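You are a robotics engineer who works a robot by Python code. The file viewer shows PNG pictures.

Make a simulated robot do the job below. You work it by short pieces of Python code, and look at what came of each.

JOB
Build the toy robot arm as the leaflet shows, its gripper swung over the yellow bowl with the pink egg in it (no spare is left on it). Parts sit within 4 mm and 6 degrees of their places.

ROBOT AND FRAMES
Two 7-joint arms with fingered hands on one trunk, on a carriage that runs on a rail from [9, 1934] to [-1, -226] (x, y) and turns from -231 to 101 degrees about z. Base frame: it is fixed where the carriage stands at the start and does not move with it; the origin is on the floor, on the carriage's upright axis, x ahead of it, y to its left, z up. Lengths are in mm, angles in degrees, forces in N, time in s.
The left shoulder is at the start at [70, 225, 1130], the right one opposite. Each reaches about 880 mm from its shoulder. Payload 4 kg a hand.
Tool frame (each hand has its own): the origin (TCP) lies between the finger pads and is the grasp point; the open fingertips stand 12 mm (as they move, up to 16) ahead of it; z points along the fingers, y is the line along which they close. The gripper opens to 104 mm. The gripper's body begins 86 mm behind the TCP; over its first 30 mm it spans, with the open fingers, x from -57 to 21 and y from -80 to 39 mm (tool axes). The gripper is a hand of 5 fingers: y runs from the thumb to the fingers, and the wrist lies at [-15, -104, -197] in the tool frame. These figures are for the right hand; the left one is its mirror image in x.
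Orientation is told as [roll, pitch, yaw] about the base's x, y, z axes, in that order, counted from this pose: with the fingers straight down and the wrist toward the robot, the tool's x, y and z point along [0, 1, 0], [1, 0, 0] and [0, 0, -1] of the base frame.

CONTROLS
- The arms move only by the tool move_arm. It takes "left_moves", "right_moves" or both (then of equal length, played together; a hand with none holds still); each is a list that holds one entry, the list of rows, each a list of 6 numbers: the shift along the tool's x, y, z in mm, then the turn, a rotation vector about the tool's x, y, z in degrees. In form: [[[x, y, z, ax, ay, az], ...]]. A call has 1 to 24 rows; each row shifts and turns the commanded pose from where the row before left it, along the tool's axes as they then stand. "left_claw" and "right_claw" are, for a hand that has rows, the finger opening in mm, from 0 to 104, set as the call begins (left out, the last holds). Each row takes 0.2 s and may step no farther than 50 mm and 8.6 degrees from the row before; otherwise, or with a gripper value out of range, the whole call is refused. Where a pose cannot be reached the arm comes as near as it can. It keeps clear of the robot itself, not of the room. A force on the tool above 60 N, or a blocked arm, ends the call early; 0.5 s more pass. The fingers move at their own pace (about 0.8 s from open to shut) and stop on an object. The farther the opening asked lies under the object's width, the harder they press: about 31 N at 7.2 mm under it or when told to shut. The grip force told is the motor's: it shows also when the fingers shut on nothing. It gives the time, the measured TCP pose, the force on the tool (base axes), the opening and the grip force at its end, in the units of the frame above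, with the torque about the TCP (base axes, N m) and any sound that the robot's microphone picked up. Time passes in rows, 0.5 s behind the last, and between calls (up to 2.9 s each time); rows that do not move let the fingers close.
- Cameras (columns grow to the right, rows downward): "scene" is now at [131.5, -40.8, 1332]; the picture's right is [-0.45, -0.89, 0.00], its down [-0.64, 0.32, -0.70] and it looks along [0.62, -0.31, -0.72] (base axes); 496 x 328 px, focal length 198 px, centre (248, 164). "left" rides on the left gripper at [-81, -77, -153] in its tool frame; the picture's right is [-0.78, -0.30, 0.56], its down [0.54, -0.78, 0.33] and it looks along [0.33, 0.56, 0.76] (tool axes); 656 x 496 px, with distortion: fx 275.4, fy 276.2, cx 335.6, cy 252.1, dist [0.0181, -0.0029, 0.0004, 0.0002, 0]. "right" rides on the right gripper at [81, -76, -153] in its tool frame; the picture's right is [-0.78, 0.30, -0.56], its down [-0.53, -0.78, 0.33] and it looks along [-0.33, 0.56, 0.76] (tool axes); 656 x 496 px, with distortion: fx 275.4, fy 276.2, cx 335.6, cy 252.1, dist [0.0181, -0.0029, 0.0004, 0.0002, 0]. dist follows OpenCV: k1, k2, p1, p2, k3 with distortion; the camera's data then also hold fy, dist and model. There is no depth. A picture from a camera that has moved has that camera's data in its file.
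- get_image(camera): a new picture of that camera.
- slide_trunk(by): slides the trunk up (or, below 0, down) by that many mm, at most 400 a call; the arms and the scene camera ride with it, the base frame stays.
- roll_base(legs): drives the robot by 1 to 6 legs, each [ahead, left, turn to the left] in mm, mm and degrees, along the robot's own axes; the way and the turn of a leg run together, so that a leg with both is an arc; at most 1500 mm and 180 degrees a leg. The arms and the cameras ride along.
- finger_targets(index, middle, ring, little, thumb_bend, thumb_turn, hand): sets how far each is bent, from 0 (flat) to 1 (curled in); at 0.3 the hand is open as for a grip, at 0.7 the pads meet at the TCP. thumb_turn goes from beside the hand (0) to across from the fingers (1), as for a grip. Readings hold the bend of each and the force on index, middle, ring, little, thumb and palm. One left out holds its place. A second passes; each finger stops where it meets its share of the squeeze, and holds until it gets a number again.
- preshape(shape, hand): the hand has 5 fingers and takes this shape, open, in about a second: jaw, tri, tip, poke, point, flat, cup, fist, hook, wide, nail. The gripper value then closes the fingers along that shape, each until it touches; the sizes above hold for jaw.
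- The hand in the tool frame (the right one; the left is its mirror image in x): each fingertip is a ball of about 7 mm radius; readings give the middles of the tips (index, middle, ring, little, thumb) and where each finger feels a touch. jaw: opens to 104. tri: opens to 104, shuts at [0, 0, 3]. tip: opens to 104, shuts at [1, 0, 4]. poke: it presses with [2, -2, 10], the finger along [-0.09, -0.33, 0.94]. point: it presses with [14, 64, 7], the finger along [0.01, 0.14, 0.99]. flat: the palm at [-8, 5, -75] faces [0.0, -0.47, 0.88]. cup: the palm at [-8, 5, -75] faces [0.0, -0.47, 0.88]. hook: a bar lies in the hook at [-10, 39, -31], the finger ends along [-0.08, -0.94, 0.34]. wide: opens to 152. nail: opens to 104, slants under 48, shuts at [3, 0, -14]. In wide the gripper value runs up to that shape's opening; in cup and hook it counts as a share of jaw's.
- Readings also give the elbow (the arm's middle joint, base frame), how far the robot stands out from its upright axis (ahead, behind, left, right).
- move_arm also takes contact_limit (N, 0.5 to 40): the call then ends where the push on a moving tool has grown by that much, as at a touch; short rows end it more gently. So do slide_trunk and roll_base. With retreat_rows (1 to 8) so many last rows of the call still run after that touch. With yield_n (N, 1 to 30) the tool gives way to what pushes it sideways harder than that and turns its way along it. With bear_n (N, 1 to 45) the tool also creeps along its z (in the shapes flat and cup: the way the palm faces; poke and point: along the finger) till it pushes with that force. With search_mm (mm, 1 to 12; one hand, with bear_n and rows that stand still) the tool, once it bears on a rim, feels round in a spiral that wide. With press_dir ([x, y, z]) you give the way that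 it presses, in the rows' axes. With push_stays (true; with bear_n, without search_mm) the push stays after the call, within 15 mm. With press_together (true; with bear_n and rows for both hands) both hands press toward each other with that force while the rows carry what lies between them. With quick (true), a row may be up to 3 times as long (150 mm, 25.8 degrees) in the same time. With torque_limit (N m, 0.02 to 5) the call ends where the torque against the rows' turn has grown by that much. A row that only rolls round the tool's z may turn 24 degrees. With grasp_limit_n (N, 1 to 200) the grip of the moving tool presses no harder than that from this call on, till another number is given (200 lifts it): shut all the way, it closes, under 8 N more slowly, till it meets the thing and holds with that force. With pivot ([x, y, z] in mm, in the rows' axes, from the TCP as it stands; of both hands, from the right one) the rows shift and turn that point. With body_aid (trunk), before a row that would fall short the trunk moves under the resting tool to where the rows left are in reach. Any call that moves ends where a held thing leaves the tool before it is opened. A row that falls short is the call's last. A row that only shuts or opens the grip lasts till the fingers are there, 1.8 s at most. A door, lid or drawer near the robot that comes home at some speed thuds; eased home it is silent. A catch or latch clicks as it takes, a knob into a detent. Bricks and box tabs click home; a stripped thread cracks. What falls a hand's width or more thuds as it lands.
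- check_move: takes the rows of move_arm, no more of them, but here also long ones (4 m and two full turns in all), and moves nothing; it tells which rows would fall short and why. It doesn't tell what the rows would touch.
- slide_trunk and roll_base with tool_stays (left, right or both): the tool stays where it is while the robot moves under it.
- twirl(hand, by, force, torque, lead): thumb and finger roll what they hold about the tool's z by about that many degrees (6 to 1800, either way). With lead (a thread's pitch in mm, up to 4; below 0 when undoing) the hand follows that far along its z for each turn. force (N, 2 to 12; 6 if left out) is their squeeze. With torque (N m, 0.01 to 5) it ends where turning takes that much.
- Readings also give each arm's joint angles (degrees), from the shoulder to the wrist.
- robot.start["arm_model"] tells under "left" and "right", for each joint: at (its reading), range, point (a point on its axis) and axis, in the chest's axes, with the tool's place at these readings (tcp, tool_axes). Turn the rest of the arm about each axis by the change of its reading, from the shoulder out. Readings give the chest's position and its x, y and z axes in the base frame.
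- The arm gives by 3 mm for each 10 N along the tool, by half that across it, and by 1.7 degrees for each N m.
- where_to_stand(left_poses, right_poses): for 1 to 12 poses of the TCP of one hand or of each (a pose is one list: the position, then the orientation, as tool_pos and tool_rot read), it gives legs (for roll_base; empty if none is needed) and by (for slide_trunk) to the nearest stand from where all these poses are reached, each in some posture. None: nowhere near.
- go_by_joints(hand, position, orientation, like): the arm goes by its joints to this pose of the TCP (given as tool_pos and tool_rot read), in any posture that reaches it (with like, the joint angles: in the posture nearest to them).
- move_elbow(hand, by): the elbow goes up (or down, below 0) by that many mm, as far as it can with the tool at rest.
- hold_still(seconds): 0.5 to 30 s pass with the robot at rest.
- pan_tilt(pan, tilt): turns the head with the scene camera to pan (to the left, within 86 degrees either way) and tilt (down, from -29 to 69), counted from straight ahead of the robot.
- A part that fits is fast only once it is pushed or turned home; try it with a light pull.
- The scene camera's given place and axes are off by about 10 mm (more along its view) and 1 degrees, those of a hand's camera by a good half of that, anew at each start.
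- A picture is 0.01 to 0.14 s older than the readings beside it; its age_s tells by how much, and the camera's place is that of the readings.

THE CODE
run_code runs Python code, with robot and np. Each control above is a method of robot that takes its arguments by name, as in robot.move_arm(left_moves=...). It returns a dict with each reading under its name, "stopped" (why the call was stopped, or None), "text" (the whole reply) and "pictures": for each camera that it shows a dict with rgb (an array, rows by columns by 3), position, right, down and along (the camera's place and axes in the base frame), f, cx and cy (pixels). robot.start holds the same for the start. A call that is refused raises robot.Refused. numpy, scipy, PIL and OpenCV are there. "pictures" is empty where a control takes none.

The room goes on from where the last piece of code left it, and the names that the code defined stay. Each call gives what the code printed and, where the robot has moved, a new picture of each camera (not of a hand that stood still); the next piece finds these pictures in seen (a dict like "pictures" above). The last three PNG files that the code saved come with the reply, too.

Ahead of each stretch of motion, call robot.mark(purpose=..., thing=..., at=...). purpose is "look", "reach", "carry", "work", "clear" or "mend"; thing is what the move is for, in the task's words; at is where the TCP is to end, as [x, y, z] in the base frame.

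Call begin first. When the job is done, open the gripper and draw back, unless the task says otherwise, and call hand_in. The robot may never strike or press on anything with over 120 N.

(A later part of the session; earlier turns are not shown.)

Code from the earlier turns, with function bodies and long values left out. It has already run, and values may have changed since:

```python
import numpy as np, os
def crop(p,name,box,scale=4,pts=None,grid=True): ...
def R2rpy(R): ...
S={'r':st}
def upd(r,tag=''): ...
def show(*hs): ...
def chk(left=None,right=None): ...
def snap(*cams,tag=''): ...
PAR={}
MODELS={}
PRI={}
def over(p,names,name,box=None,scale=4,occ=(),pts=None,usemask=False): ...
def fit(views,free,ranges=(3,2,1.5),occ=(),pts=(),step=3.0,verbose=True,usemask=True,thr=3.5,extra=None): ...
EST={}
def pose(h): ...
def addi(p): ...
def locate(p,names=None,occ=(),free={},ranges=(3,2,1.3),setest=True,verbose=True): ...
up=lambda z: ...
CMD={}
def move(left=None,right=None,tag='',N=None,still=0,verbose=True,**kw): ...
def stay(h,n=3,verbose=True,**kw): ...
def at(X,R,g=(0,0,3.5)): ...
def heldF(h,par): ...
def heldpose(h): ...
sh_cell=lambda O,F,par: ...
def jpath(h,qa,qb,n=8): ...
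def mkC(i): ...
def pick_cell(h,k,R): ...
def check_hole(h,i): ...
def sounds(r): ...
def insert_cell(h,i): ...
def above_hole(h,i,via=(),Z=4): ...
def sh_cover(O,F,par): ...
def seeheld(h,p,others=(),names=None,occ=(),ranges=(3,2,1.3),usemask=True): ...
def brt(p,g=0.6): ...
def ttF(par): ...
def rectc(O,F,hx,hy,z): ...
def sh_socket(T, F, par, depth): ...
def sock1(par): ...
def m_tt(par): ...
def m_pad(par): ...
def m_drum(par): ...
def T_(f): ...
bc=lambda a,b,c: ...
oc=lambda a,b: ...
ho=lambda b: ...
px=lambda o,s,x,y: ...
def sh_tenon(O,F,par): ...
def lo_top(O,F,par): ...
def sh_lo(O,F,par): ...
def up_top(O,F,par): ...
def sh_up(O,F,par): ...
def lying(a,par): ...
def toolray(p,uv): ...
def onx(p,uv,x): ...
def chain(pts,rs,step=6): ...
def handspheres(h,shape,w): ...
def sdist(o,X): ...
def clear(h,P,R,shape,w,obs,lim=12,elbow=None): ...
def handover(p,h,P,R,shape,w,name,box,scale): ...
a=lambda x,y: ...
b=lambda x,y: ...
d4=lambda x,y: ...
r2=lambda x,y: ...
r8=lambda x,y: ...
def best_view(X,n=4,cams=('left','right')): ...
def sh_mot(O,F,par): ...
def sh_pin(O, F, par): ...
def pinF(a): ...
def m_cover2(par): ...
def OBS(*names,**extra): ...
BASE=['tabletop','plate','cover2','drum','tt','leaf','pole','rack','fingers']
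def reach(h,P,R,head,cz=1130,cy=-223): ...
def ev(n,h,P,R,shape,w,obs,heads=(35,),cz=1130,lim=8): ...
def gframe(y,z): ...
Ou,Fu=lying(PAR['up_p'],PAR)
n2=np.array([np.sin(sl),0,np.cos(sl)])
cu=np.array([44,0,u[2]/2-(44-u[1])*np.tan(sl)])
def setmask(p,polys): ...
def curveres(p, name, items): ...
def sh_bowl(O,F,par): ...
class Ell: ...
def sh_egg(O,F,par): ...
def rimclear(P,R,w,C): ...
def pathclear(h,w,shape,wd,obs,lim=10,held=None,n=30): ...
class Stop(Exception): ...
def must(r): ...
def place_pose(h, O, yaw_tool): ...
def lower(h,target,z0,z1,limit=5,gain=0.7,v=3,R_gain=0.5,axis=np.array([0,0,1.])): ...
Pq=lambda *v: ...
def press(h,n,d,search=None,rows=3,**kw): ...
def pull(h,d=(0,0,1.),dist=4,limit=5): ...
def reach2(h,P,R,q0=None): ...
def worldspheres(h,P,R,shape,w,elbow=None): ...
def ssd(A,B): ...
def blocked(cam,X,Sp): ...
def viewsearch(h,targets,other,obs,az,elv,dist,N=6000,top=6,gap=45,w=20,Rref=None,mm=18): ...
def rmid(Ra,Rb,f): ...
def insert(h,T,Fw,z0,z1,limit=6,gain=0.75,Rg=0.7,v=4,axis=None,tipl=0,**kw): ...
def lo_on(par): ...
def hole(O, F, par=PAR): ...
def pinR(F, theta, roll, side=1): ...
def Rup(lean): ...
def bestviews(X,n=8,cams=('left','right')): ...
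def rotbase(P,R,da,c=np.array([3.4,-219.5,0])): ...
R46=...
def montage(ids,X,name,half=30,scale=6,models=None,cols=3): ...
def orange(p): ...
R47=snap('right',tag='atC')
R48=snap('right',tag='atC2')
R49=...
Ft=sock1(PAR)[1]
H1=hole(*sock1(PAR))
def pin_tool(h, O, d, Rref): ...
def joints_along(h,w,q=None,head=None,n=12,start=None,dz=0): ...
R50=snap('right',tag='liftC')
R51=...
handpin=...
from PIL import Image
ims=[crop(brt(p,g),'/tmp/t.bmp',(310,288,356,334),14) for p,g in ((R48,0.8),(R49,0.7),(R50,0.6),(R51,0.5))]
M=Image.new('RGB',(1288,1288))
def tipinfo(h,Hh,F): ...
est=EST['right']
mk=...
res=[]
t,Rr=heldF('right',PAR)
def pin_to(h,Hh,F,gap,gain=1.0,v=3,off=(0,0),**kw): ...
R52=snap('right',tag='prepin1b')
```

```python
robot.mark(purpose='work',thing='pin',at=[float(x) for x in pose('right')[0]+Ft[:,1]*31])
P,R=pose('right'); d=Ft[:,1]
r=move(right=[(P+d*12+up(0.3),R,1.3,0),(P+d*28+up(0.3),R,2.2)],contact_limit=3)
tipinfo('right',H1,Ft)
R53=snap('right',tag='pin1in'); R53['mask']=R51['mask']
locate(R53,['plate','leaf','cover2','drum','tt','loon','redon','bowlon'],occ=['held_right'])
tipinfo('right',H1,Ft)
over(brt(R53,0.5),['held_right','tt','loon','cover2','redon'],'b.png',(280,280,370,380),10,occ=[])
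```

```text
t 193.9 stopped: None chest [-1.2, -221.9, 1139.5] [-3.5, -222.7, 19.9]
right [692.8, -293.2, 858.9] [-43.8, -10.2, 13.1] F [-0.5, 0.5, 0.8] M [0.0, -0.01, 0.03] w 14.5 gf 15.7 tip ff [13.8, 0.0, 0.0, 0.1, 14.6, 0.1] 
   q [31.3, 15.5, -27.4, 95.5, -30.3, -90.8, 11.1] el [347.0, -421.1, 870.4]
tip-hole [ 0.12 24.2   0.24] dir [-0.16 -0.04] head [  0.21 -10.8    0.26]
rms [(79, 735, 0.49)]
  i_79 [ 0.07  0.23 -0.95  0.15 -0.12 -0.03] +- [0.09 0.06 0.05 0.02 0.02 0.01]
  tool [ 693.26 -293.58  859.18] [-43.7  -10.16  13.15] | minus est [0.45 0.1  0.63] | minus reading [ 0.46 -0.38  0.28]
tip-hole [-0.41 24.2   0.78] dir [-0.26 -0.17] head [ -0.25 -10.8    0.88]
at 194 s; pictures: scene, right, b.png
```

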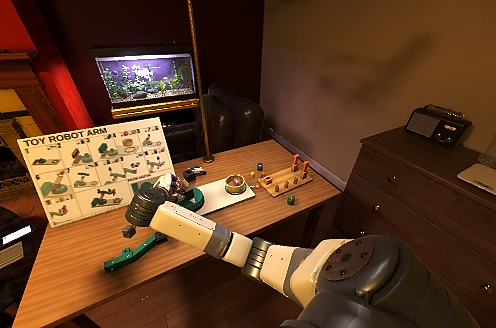

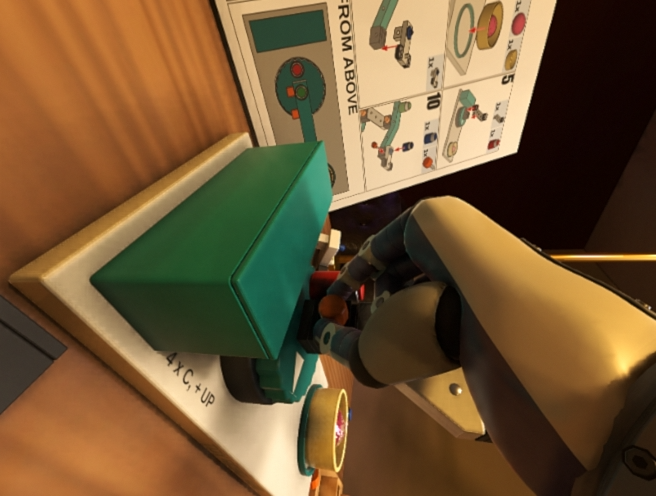

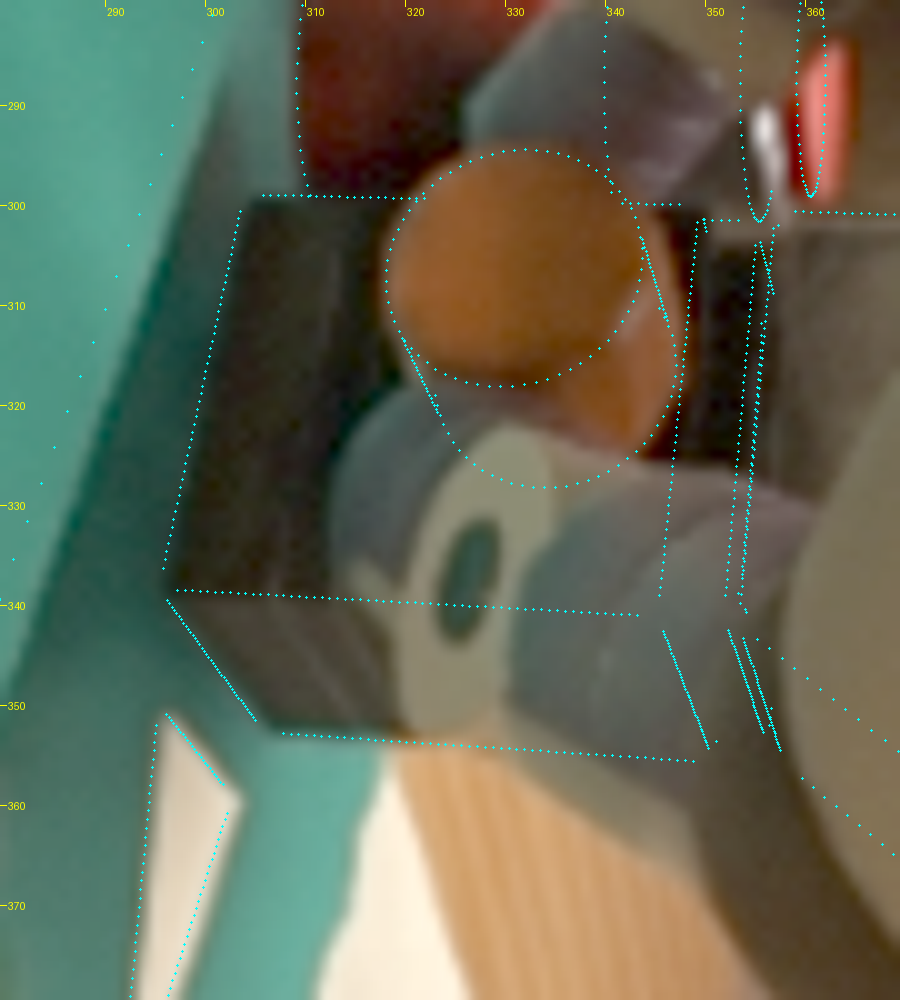

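```python
P,R=pose('right')
r=move(right=[(P+d*6,R,1.0)],contact_limit=8)
R54=snap('right',tag='pin1home'); R54['mask']=R51['mask']
locate(R54,['plate','leaf','cover2','drum','tt','loon','redon','bowlon'],occ=['held_right'])
tipinfo('right',H1,Ft); print(S['r']['right_touch'])
over(brt(R54,0.5),['held_right','tt','loon','cover2','redon'],'b.png',(280,280,370,380),10,occ=[])
```

```text
(off target by [-1.9   5.03 -1.08] 0.2 )
t 195.5 stopped: None chest [-0.2, -222.0, 1141.4] [-3.5, -222.7, 20.0]
right [692.7, -294.4, 858.1] [-43.7, -10.3, 13.1] F [-1.8, 7.1, 1.0] M [0.03, 0.02, -0.05] w 14.6 gf 16.2 tip ff [17.5, 0.0, 0.1, 0.0, 19.1, 0.0] 
   q [31.0, 15.9, -27.1, 95.9, -29.9, -90.5, 11.1] el [340.5, -426.0, 867.6]
rms [(80, 681, 0.46)]
  i_80 [ 1.04 -0.36 -0.85 -0.22 -0.24  0.06] +- [0.06 0.06 0.05 0.02 0.02 0.02]
  tool [ 694.23 -295.15  859.45] [-43.5  -10.21  13.02] | minus est [ 1.53 -0.75  1.35] | minus reading [ 1.53 -0.75  1.35]
tip-hole [-0.94 25.94  0.92] dir [-0.15 -0.37] head [-0.84 -9.06  1.15]
[[0.4, 10.3, 4.6], None, None, None, [-0.1, -10.0, 4.1]]
at 196 s; pictures: scene, b.png
```

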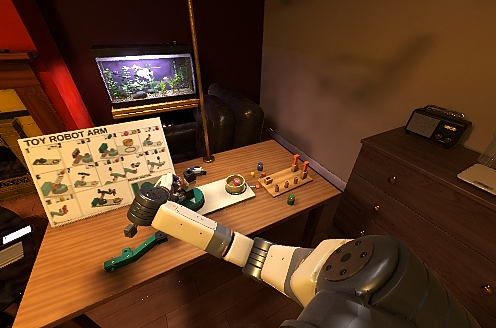

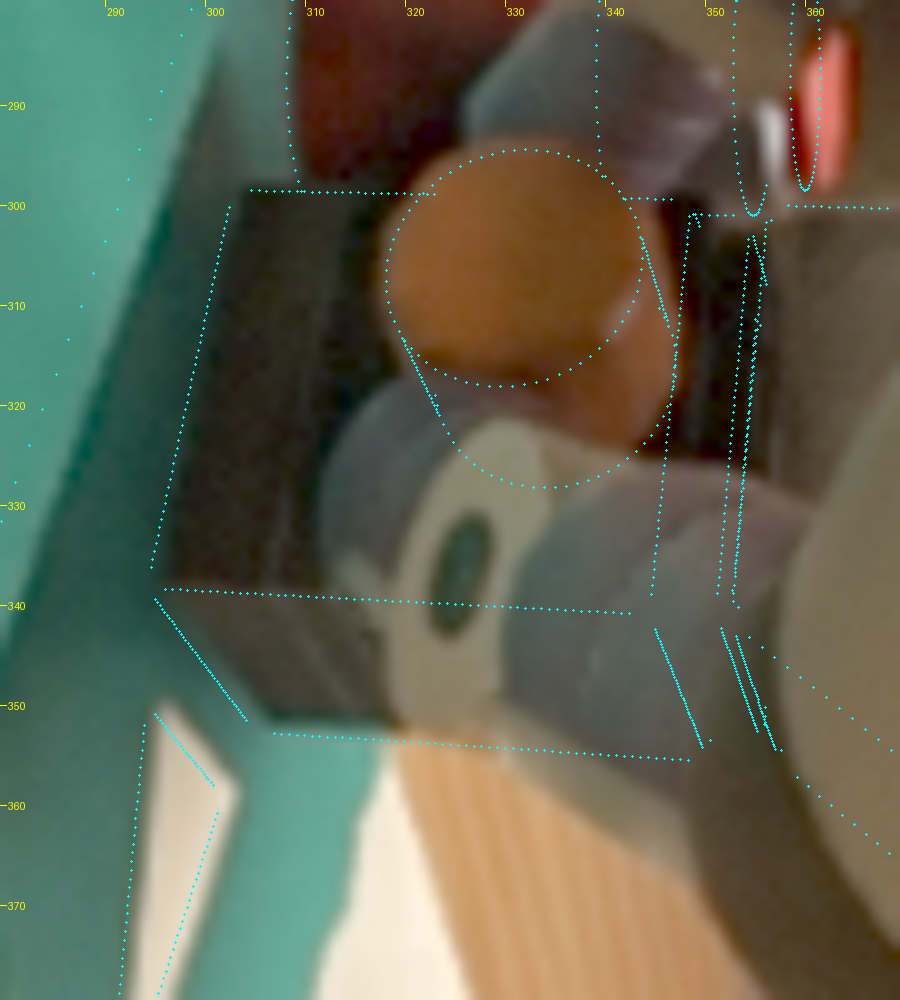

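```python
P,R=pose('right')
Pb=at(H1-d*29+Ft[:,0]*2.0,R,(0.5,0,3.0))
print(CMD['right'][0]-P if CMD.get('right') is not None else None)
r=move(right=[(P-d*0.5,R,5,0),(P-d*0.5+up(0.01),R,5,0),(Pb,R,5)],right_claw=27)
r=stay('right',2,right_claw=0,grasp_limit_n=12)
R55=snap('right',tag='pin1back')
setmask(R55,[[(311,322),(318,300),(322,290),(345,258),(372,232),(410,195),(656,190),(656,496),(540,496),(470,400),(455,372),(380,390),(360,382),(348,360),(325,352),(317,340)]])
locate(R55,['plate','leaf','cover2','drum','tt','loon','redon','bowlon'])
PAR['pin1']=np.array([2.0]); PRI['pin1']=(np.array([1.]),np.array([3.]))
def pin_on(O,F,gap): return sh_pin(hole(O,F)-F[:,1]*(7.5+gap),np.stack([F[:,2],F[:,0],F[:,1]],1),PAR)
MODELS['pin1']=lambda par:pin_on(*sock1(par),par['pin1'][0])
over(brt(R55,0.5),['pin1','tt','loon','cover2','redon'],'b.png',(280,270,380,380),9,occ=[])
P,R=pose('right'); print(Ft.T@(P+R@np.array([0.5,0,3.0])-H1))
```

```text
[-1.76 -5.4  -1.43]
  (off target by [-1.15 -4.58 -1.1 ] 0.3 )
t 197.0 stopped: None chest [-0.3, -223.1, 1141.1] [-3.5, -222.7, 19.9]
right [685.3, -281.4, 857.4] [-43.8, -10.2, 13.0] F [0.3, -0.2, -0.6] M [0.0, 0.01, 0.0] w 26.7 gf 0.1 tip ff [0.0, 0.0, 0.0, 0.0, 0.0, 0.1] 
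   q [31.3, 14.1, -28.4, 95.4, -31.7, -91.8, 11.6] el [341.3, -416.4, 865.0]
t 198.8 stopped: None chest [-0.0, -223.1, 1141.0] [-3.5, -222.7, 19.9]
right [685.9, -280.7, 856.6] [-43.8, -10.2, 13.0] F [-0.1, -0.2, 0.3] M [0.04, 0.03, -0.01] w 0.0 gf 5.9 tip ff [0.0, 0.1, 0.0, 0.1, 0.0, 0.1] 
   q [31.3, 14.1, -28.4, 95.4, -31.7, -91.7, 11.6] el [340.4, -414.2, 866.6]
   tips [[0.8, 6.9, 3.7], [-8.0, -3.8, -52.0], [-0.5, -4.5, 1.8]]
rms [(81, 745, 0.41)]
  i_81 [-0.15 -1.13 -0.7   0.06  0.11  0.06] +- [0.07 0.07 0.05 0.02 0.02 0.01]
  tool [ 686.75 -280.81  856.09] [-43.9  -10.24  13.07] | minus est [ 0.85 -0.11 -0.51] | minus reading [ 0.85 -0.11 -0.51]
[  2.59 -25.03  -2.39]
at 199 s; pictures: scene, right, b.png
```

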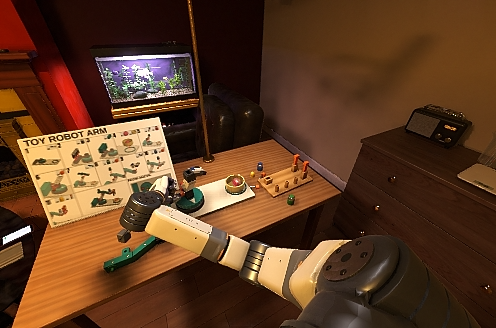

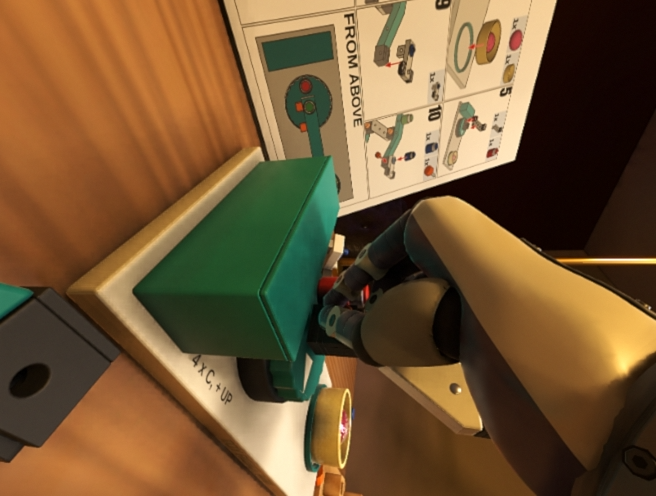

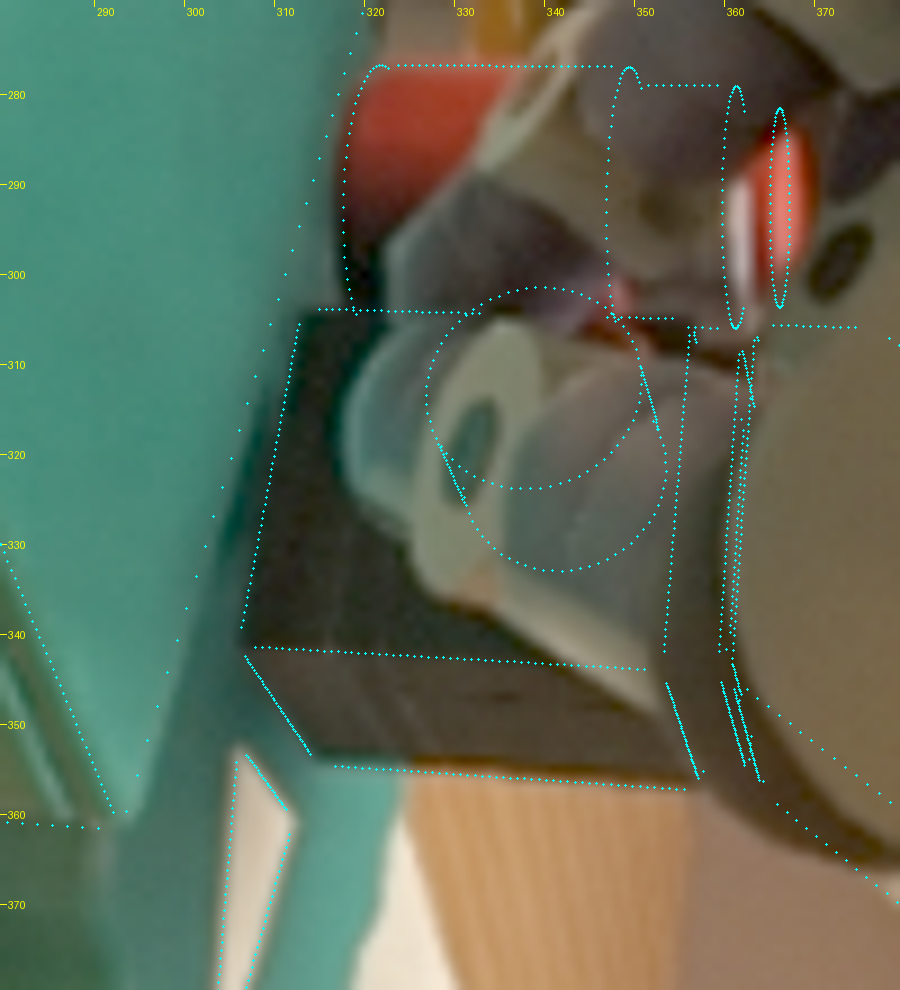

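```python
P,R=pose('right')
r=move(right=[(P+up(2.0)+d*1,R,2,0),(P+up(2.0)+d*11,R,1.2)],contact_limit=9)
print(S['r']['right_touch'])
R56=snap('right',tag='pin1push'); R56['mask']=R55['mask']
locate(R56,['plate','leaf','cover2','drum','tt','loon','redon','bowlon'])
P,R=pose('right'); print(Ft.T@(P+R@np.array([0.5,0,3.0])-H1))
for t in S['r']['right_touch']:
    if t is not None: print('touch',Ft.T@(P+R@np.array(t)-H1))
```

```text
(off target by [-0.6   4.73 -0.39] 0.4 )
t 201.2 stopped: None chest [-0.6, -221.4, 1140.3] [-3.5, -222.7, 20.0]
right [688.6, -286.8, 857.7] [-43.6, -10.2, 13.2] F [-1.1, 8.1, 0.7] M [0.05, 0.0, -0.01] w 0.0 gf 12.0 tip ff [0.1, 0.0, 0.0, 0.0, 0.0, 0.0] 
   q [30.8, 14.9, -27.6, 96.3, -30.9, -91.2, 11.2] el [342.2, -420.5, 868.2]
[[0.4, 10.3, 4.6], None, None, None, [-0.1, -10.0, 4.1]]
rms [(82, 771, 0.42)]
  i_82 [-0.62  0.    0.08 -0.06  0.14 -0.02] +- [0.07 0.06 0.05 0.02 0.02 0.01]
  tool [ 688.28 -287.23  858.19] [-43.71 -10.37  13.17] | minus est [-0.32 -0.43  0.49] | minus reading [-0.32 -0.43  0.49]
[  2.52 -18.43  -0.3 ]
touch [ -7.81 -17.31   0.49]
touch [ 12.28 -17.19  -2.47]
at 201 s; pictures: scene, right
```

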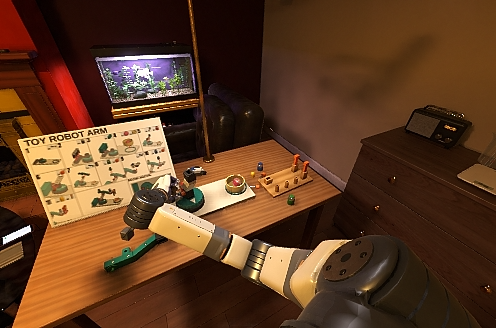

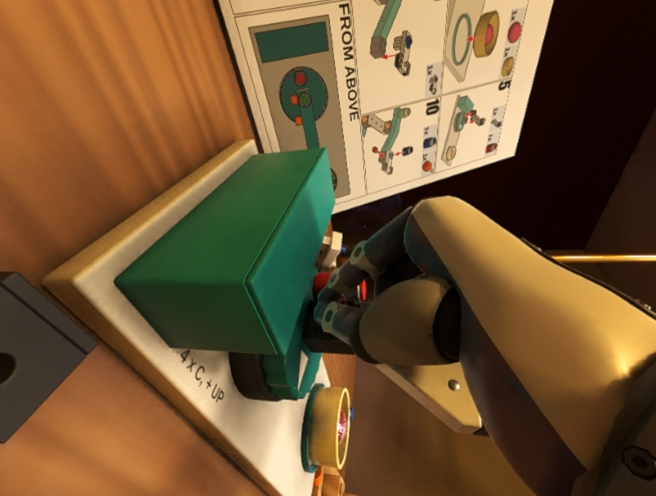

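```python
print(r['text'])
over(brt(R56,0.5),['pin1','tt','loon','cover2','redon'],'b.png',(280,270,380,380),9,occ=[])
L56=snap('left'); crop(L56,'a.png',(330,0,600,150),4)
s=snap('scene'); crop(s,'c.png',(140,150,220,230),12)
```

```text
time: 201.2
left_tool_pos: [522.1, 128.2, 1034.9]
left_tool_rot: [14.8, 0.1, -35.2]
left_ft_force: [0.1, 1.4, -0.2]
left_moment: [0.01, 0.02, -0.01]
left_grip_width: 49.8
left_gripper_force: 0.0
left_shape: tri
left_bend: [0.51, 0.51, 0.95, 0.96, 0.51, 1.0]
left_finger forces: [0.0, 0.0, 0.1, 0.0, 0.1, 0.0]
left_fingertips: [[-8.9, 31.8, 4.3], [8.7, 32.3, 4.6], [24.1, -7.1, -55.9], [36.1, -9.2, -62.1], [0.5, -32.4, 3.2]]
left_joint angles: [82.3, 43.1, -63.8, 98.6, 75.9, -73.7, -6.9]
left_elbow: [157.8, 309.4, 1114.6]
right_tool_pos: [688.6, -286.8, 857.7]
right_tool_rot: [-43.6, -10.2, 13.2]
right_ft_force: [-1.1, 8.1, 0.7]
right_moment: [0.05, 0.0, -0.01]
right_grip_width: 0.0
right_gripper_force: 12.0
right_shape: tip
right_bend: [0.7, 1.0, 1.0, 1.0, 0.7, 1.0]
right_finger forces: [0.1, 0.0, 0.0, 0.0, 0.0, 0.0]
right_fingertips: [[6.4, 6.0, 3.3], [-8.7, -2.9, -57.9], [-25.9, -3.9, -65.4], [-36.8, -5.6, -70.1], [3.7, -2.5, 1.6]]
right_joint angles: [30.8, 14.9, -27.6, 96.3, -30.9, -91.2, 11.2]
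right_elbow: [342.2, -420.5, 868.2]
right joints allow a turn about the tool's z of: [120.0, -170.0]
trunk travel left (down, up): [-636.0, 304.0]
robot x, y, heading: [-3.5, -222.7, 20.0]
stands out: [936.0, 228.0, 2275.0, 374.0]
chest position: [-0.6, -221.4, 1140.3]
chest axes: [[0.9406, 0.3397, -0.0004], [-0.3397, 0.9405, -0.0009], [0.0, 0.001, 1.0]]
head pan, tilt: [-48.1, 35.0]
at 201 s; pictures: b.png, a.png, c.png
```

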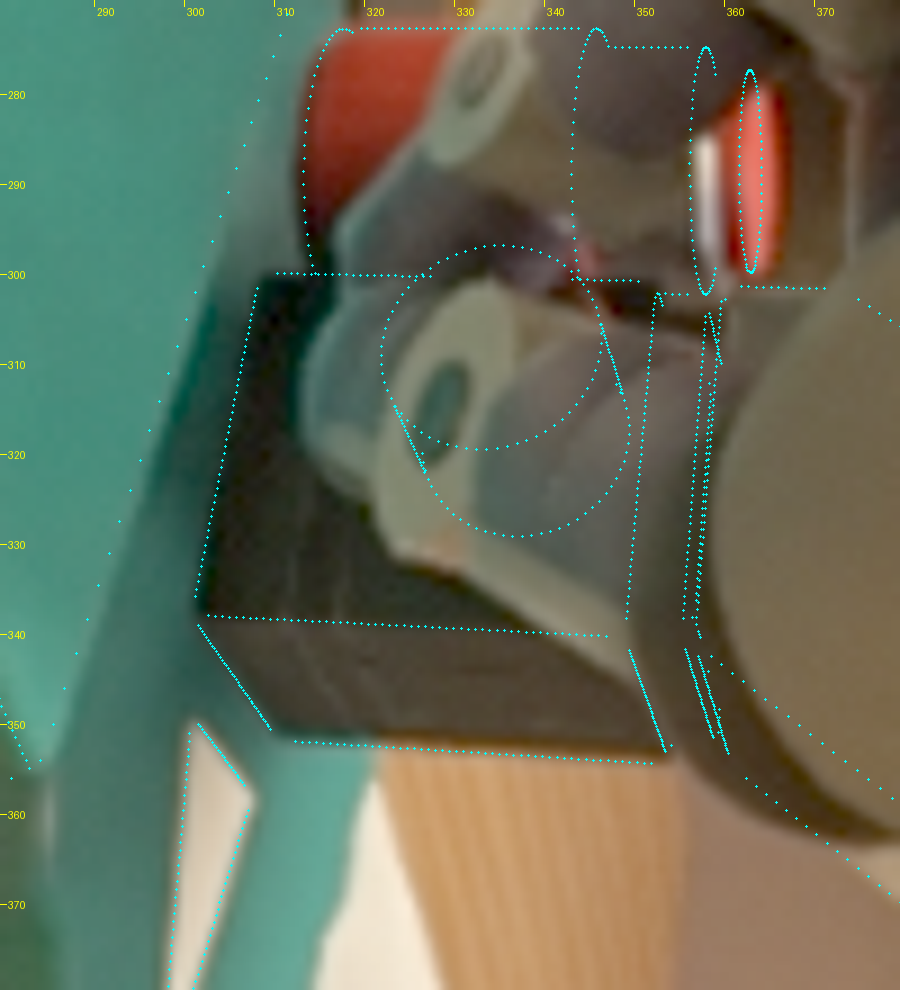

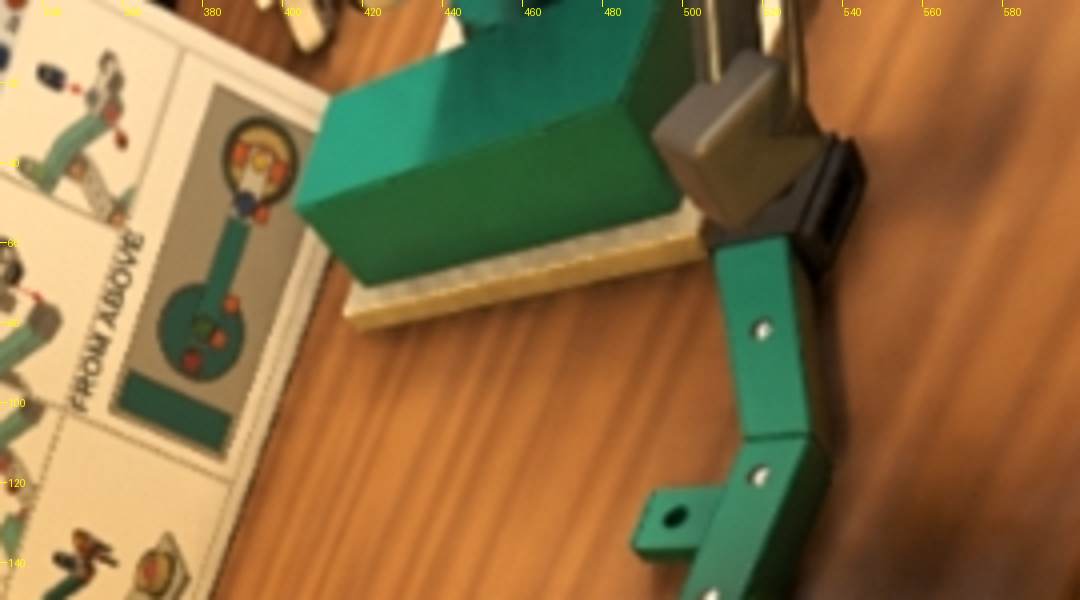

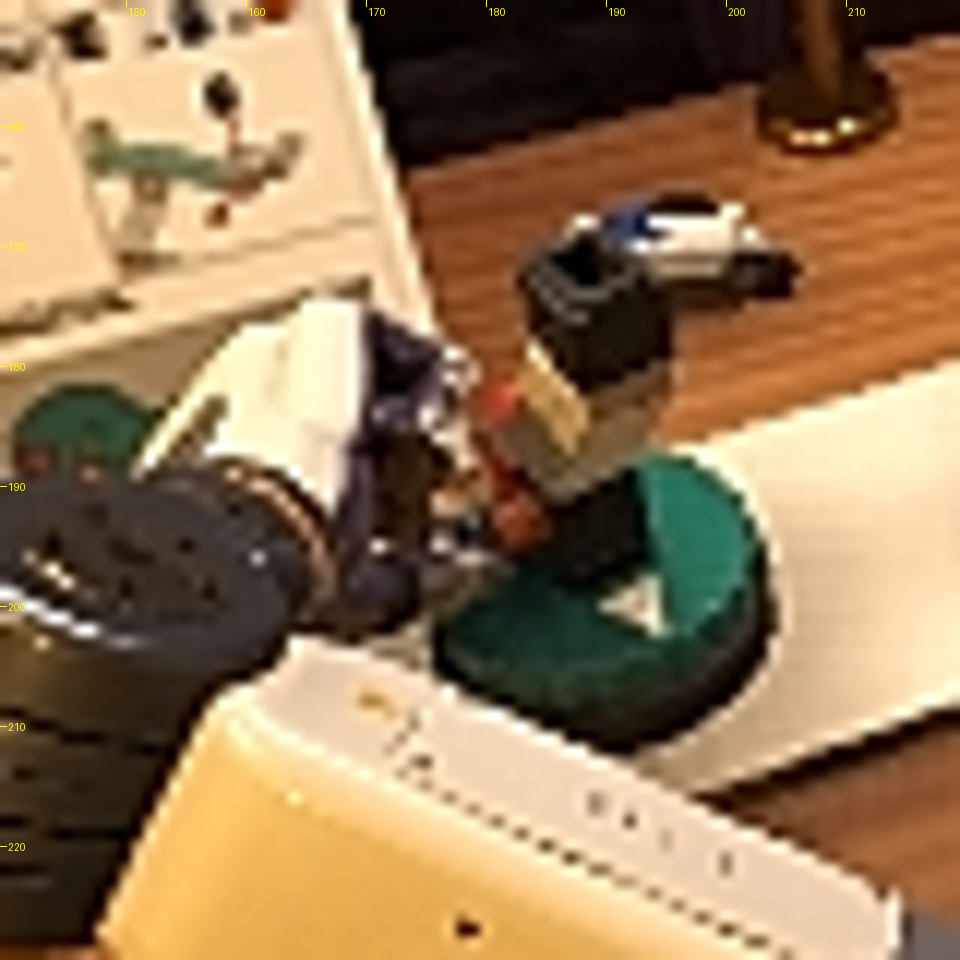

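```python
P,R=pose('right'); Pc=CMD['right'][0]; print(Pc-P)
def rel(h,moves,**kw):
    # world-frame shifts from the commanded pose: list of (vector, n rows)
    P,R=pose(h); rows=[]
    for v,n in moves: rows+= [[float(x) for x in R.T@np.array(v,float)/n]+[0,0,0]]*n
    r=robot.move_arm(**{h+'_moves':[rows]},**kw); upd(r); EST[h]=None
    if CMD.get(h) is not None and not r['stopped']: CMD[h]=(CMD[h][0]+sum(np.array(v,float) for v,n in moves),CMD[h][1])
    else: CMD[h]=None
    print('  >>',sounds(r)); show(h); print('   tips',r[h+'_fingertips'][0],r[h+'_fingertips'][4]); return r
r=rel('right',[(d*6+up(2.5),5)],contact_limit=8)
R57=snap('right',tag='pin1push2'); R57['mask']=R55['mask']
locate(R57,['plate','leaf','cover2','drum','tt','loon','redon','bowlon'])
P,R=pose('right'); tp=np.array(S['r']['right_fingertips'])
for k in (0,4): print(Ft.T@(P+R@tp[k]-H1))
```

```text
[-1.08 -5.62  0.82]
  >> []
t 202.6 stopped: None chest [-0.2, -220.1, 1142.2] [-3.5, -222.7, 20.0]
right [686.8, -289.2, 858.1] [-43.3, -10.1, 13.4] F [-4.7, 13.7, -1.6] M [0.06, 0.08, 0.02] w 0.0 gf 11.8 tip ff [0.1, 0.1, 0.1, 0.0, 23.8, 0.0] 
   q [30.7, 15.2, -27.2, 96.7, -30.2, -91.2, 10.8] el [340.9, -421.6, 864.6]
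   tips [6.4, 6.0, 3.3] [6.7, -3.2, 2.5]
rms [(85, 731, 0.47)]
  i_85 [-1.18 -0.18 -0.54 -0.    0.15  0.05] +- [0.07 0.07 0.05 0.02 0.02 0.01]
  tool [ 688.06 -288.59  859.43] [-43.42 -10.21  13.45] | minus est [1.26 0.61 1.33] | minus reading [1.26 0.61 1.33]
[ -3.58 -21.32  -2.21]
[  5.55 -22.    -3.47]
at 203 s; pictures: scene
```

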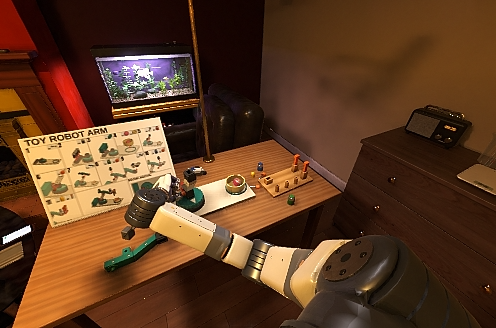

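```python
Pc,Rc=CMD['right']; P,R=pose('right'); print(Pc-P)
EST['right']=(Pc.copy(),Rc.copy())
Rl=Rup(15); RU=Fu@Rl; PU=at(Ou+Fu@cu,RU)
obs=OBS(*BASE,'upa','bowlsolid','redon','loon','pin1')
Pa=at(H1-d*31+up(3),Rc)
w=[(Pa,Rc,12),(Pa-d*8+up(22),Rc,14),(Pa+np.array([-22,30,48.]),rmid(Rc,RU,0.15),22)]
pathclear('right',w,'tip',2,obs,10)
robot.mark(purpose='clear',thing='pin',at=[float(x) for x in w[-1][0]])
r=move(right=w)
R58=snap('right',tag='pin1done'); R58['mask']=R55['mask']
locate(R58,['plate','leaf','cover2','drum','tt','loon','redon','bowlon'])
PAR['pin1'][0]=0
over(brt(R58,0.6),['pin1','tt','loon','cover2','redon'],'a.png',(180,250,380,450),5,occ=[])
```

```text
[  0.49 -10.11   2.08]
path: [(-10.1, ('index', 'pin1'), 0), (-4.2, ('thumb', 'pin1'), 4), (0.2, ('thumb', 'tt'), 0), (1.2, ('index', 'tt'), 0), (6.7, ('thumb', 'loon'), 0), (6.9, ('index', 'loon'), 0), (7.6, ('little', 'loon'), 0), (9.9, ('ring', 'loon'), 0)]
t 204.4 stopped: None chest [-1.2, -221.1, 1140.5] [-3.5, -222.8, 19.9]
right [666.7, -243.8, 908.9] [-35.0, -8.3, 14.2] F [0.0, -0.1, -0.1] M [0.01, 0.0, 0.01] w 0.0 gf 12.4 tip ff [0.1, 0.0, 0.1, 0.0, 0.1, 0.0] 
   q [35.9, 9.9, -25.3, 101.2, -25.1, -99.5, 6.8] el [357.5, -382.7, 877.5]
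Traceback (most recent call last):
  File "code136", line 11, in <module>
    locate(R58,['plate','leaf','cover2','drum','tt','loon','redon','bowlon'])
    ~~~~~~^^^^^^^^^^^^^^^^^^^^^^^^^^^^^^^^^^^^^^^^^^^^^^^^^^^^^^^^^^^^^^^^^^^
  File "code23", line 3, in cal
    par=PAR if par is None else par; c=par['c_'+p['cam']]; M=Rc(p); pos=np.array(p['position'])+M@c[:3]; M=M@rv(c[3:])
                                                             ~~^^^
TypeError: 'numpy.ndarray' object is not callable
at 204 s; pictures: scene, right
```

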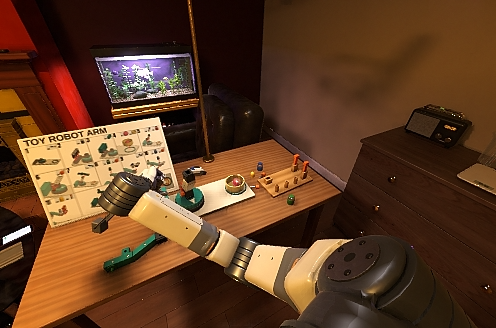

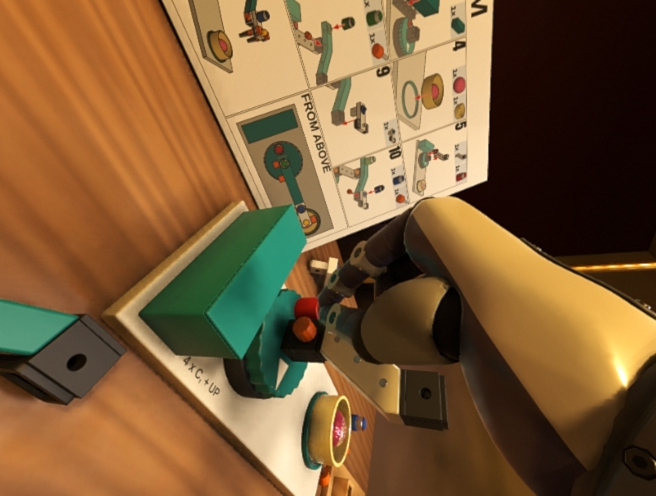

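```python
def Rc(p): return np.stack([np.array(p['right']),np.array(p['down']),np.array(p['along'])],1)
import types,dis
def gl(code):
    s={i.argval for i in dis.get_instructions(code) if i.opname=='LOAD_GLOBAL'}
    for c_ in code.co_consts:
        if isinstance(c_,types.CodeType): s|=gl(c_)
    return s
used={}
for n_,f_ in list(globals().items())+[('M_'+k,v) for k,v in MODELS.items()]:
    if isinstance(f_,types.FunctionType) and f_.__globals__ is globals():
        for g_ in gl(f_.__code__):
            if g_ in globals() and not callable(globals()[g_]) and not isinstance(globals()[g_],types.ModuleType): used.setdefault(g_,[]).append(n_)
print({k:v[:3] for k,v in used.items()})
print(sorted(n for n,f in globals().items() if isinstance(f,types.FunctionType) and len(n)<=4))
locate(R58,['plate','leaf','cover2','drum','tt','loon','redon','bowlon'])
PAR['pin1'][0]=0
fit([(R58,['pin1','tt','loon','redon'])],{'pin1':None,'tt':None},ranges=(2,1.5,1.2),step=1.5)
over(brt(R58,0.6),['pin1','tt','loon','cover2','redon'],'a.png',(260,280,360,380),10,occ=[])
```

```text
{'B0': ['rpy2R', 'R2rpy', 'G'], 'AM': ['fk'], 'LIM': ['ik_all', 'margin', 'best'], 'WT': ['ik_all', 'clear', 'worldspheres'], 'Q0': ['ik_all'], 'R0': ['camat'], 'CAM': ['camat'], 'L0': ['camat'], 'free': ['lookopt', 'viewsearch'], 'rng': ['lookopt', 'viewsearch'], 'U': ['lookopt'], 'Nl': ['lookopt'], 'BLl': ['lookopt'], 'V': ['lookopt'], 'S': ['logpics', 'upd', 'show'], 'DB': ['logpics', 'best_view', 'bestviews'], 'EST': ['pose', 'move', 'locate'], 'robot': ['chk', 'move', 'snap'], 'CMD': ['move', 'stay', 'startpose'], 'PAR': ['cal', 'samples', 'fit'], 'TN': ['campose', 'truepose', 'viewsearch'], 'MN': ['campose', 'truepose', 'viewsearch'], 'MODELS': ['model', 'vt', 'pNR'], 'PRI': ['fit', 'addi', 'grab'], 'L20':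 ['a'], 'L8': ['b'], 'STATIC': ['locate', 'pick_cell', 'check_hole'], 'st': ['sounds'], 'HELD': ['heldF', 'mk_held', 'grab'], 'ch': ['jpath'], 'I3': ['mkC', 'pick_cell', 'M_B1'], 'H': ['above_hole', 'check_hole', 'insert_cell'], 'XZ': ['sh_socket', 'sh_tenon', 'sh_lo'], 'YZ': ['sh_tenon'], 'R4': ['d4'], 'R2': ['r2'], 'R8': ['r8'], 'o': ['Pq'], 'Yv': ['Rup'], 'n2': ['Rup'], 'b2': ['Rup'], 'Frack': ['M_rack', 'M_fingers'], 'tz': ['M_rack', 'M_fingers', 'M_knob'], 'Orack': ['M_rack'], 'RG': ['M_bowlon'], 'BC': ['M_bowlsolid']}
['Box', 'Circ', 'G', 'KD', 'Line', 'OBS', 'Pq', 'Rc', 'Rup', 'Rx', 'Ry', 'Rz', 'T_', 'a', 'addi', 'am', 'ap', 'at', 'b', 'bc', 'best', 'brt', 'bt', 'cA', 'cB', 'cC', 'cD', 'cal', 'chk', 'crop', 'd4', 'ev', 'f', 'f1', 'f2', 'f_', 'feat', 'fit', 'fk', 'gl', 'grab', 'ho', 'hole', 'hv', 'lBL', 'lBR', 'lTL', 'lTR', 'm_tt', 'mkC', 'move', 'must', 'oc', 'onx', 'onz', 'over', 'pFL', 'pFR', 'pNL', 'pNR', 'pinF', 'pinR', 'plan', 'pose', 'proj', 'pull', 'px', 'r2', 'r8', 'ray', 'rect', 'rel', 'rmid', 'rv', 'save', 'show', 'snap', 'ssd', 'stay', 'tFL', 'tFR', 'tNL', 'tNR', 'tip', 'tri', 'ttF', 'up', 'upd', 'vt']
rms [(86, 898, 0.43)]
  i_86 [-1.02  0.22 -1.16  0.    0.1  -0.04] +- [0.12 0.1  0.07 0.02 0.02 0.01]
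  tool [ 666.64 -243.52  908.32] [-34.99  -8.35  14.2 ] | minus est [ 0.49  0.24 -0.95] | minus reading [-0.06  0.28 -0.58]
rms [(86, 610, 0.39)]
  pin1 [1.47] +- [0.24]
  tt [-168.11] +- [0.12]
at 204 s; pictures: a.png
```

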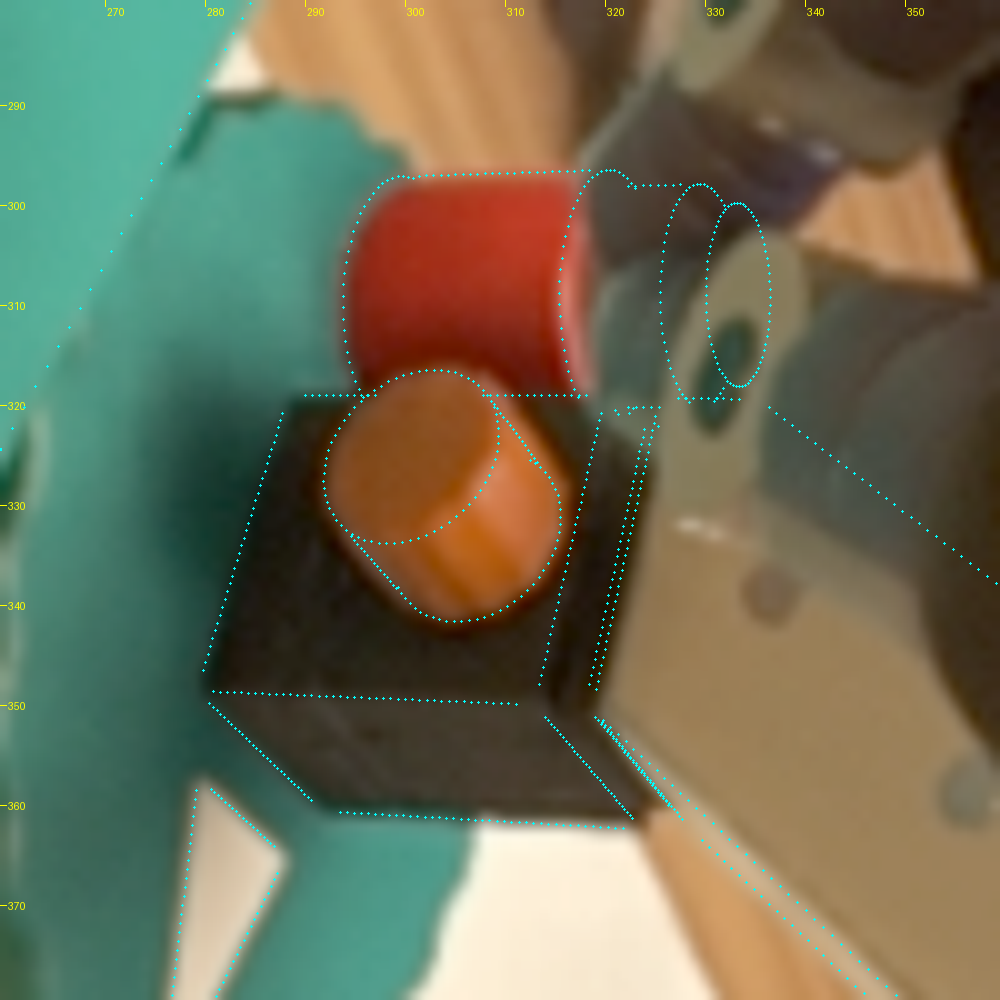

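```python
obs=OBS(*BASE,'upa','bowlsolid','redon','loon','pin1')
P0,R0_=pose('right')
Ppre=PU-RU[:,2]*62
w=[(np.array([615,-190,905.]),rmid(R0_,RU,0.55),30),(Ppre,RU,22)]
pathclear('right',w,'tip',2,obs,25)
print(clear('right',Ppre,RU,'tri',104,obs,30)); print(clear('right',PU,RU,'tri',40,obs,14)); print(clear('right',PU,RU,'tri',18,OBS(*BASE),14))
joints_along('right',w+[(PU,RU,20)],n=8)
c=chk(right=w+[(PU,RU,20)])
print(PU,R2rpy(RU),Ou+Fu@cu)
```

```text
path: []
[]
[(4.1, 'middle', 'tabletop'), (6.6, 'thumb', 'tabletop'), (7.7, 'index', 'upa'), (8.7, 'index', 'tabletop'), (9.7, 'little', 'cover2'), (11.3, 'thumb', 'upa'), (11.7, 'ring', 'upa'), (11.9, 'middle', 'upa'), (13.4, 'little', 'upa'), (13.4, 'palm', 'cover2')]
[(4.1, 'middle', 'tabletop'), (6.6, 'thumb', 'tabletop'), (8.7, 'index', 'tabletop'), (9.7, 'little', 'cover2'), (13.4, 'palm', 'cover2')]
[ 655. -232.  908.] [  35.    8.  -22.  104.  -21. -100.    6.] [ 351. -377.  874.] 439
[ 637. -212.  906.] [  34.    5.  -17.  107.  -14. -102.    6.] [ 342. -364.  869.] 425
[ 620. -195.  901.] [  32.    3.  -12.  109.   -7. -102.    6.] [ 331. -354.  863.] 416
[ 604. -178.  886.] [  29.    0.   -7.  110.    1. -101.    7.] [ 313. -347.  853.] 412
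[ 592. -165.  864.] [ 26.  -2.  -1. 109.   9. -97.   6.] [ 293. -342.  843.] 416
[ 585. -154.  839.] [ 22.  -4.   1. 108.  12. -94.   4.] [ 273. -338.  835.] 422
[ 581. -147.  811.] [ 20.  -5.  -0. 106.  11. -89.   3.] [ 257. -338.  828.] 430
[ 579. -144.  797.] [ 18.  -5.  -0. 105.  10. -87.   3.] [ 249. -339.  825.] 435
check (12 rows): every row is in reach
right fingertips at the last pose, as now bent (base frame): [[584.0, -134.0, 794.0], [589.0, -164.0, 850.0], [596.0, -181.0, 853.0], [600.0, -193.0, 854.0], [579.0, -142.0, 794.0]]
[ 579.4  -143.68  796.59] [15.    0.   25.19] [ 579.01 -142.86  793.21]
at 204 s; pictures: scene
```

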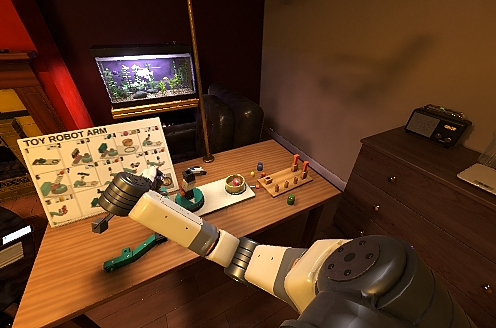

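```python
cu2=cu+np.array([0,2.0,0])
PU=at(Ou+Fu@cu2,RU)
robot.mark(purpose='reach',thing='teal upper link',at=[float(x) for x in PU])
r=must(move(right=w,right_claw=44))
r=robot.preshape(shape='tri',hand='right'); upd(r); show('right')
R59=snap('right',tag='preU')
over(R59,['upa','plate','cover2','leaf','tabletop'],'a.png',(0,0,656,496),1.8)
```

```text
(off target by [3.07 0.6  0.32] 0.1 )
t 206.7 stopped: None chest [-1.0, -223.6, 1141.2] [-3.5, -222.7, 19.9]
right [589.3, -157.6, 856.8] [14.9, -0.1, 25.2] F [-0.1, 0.2, -0.6] M [0.03, -0.01, -0.02] w 42.7 gf 0.1 tip ff [0.0, 0.0, 0.0, 0.0, 0.0, 0.1] 
   q [26.5, 13.6, -13.1, 107.9, 25.1, -90.0, 21.6] el [322.9, -423.9, 853.0]
t 207.6 stopped: None chest [-1.0, -223.8, 1141.2] [-3.5, -222.8, 19.9]
right [589.4, -157.8, 857.0] [14.7, -0.1, 25.3] F [0.5, -0.1, 0.2] M [0.0, 0.01, -0.03] w 95.8 gf 0.0 tri ff [0.0, 0.0, 0.0, 0.0, 0.0, 0.0] 
   q [26.5, 13.6, -13.1, 108.0, 25.0, -90.1, 21.6] el [325.1, -424.6, 854.5]
at 208 s; pictures: scene, right, a.png
```

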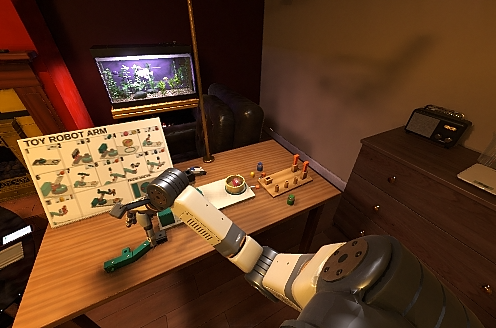

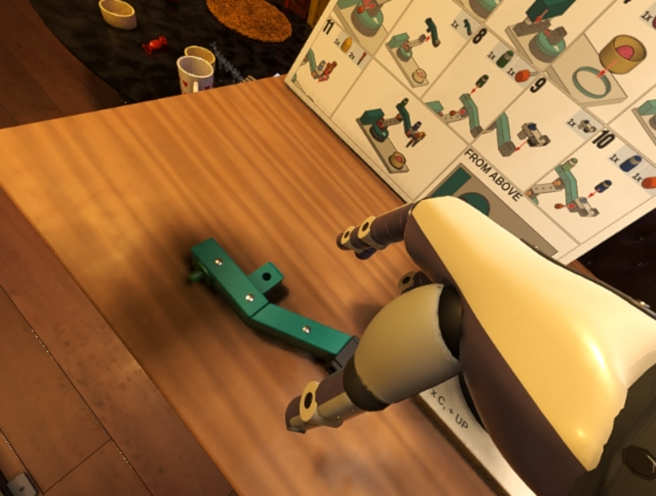

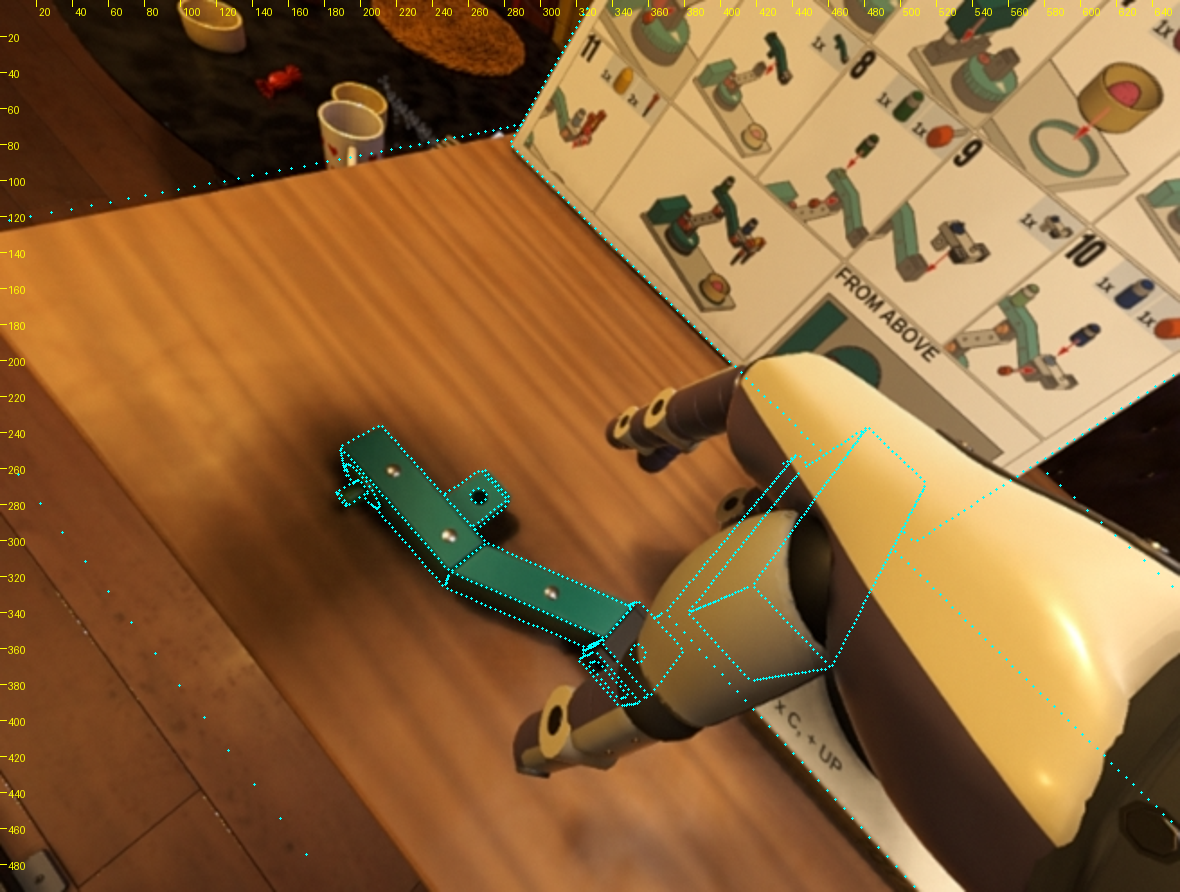

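```python
R59['mask']=R46['mask']
locate(R59,['upa','plate','leaf'])
w=[(PU-RU[:,2]*22,RU,14),(PU,RU,7)]
r=must(move(right=w,right_claw=40,contact_limit=8))
R60=snap('right',tag='atU'); R60['mask']=R47['mask']
locate(R60,['upa','plate','leaf'])
P,R=pose('right'); print('pinch in link frame',Fu.T@(P+R@np.array([0,0,3.5])-Ou)-cu2, 'along n2',n2@(Fu.T@(P+R@np.array([0,0,3.5])-Ou)-cu2))
over(R60,['upa'],'a.png',(140,170,440,420),4)
```

```text
rms [(87, 335, 0.43)]
  i_87 [-0.54 -0.43 -0.59  0.06 -0.02  0.  ] +- [0.26 0.21 0.21 0.04 0.05 0.03]
  tool [ 589.37 -157.95  856.46] [14.73 -0.22 25.17] | minus est [-0.03 -0.15 -0.54] | minus reading [-0.03 -0.15 -0.54]
t 212.6 stopped: None chest [-1.0, -223.9, 1141.2] [-3.5, -222.8, 19.9]
right [578.8, -142.8, 798.2] [15.1, 0.2, 25.2] F [0.3, 0.2, 0.7] M [-0.01, -0.03, 0.03] w 37.9 gf 0.1 tri ff [0.0, 0.0, 0.1, 0.0, 0.1, 0.0] 
   q [20.9, 12.3, -15.3, 104.7, 21.9, -81.7, 21.0] el [295.0, -424.4, 836.9]
rms [(88, 288, 0.38)]
  i_88 [-0.25  1.11 -0.06 -0.05  0.01  0.12] +- [0.19 0.16 0.23 0.04 0.05 0.04]
  tool [ 579.65 -144.16  798.6 ] [15.1   0.13 25.15] | minus est [ 0.49 -0.83  0.16] | minus reading [ 0.85 -1.36  0.4 ]
pinch in link frame [ 0.48  0.   -0.24] along n2 -0.01626280924007091
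at 213 s; pictures: scene, right, a.png
```

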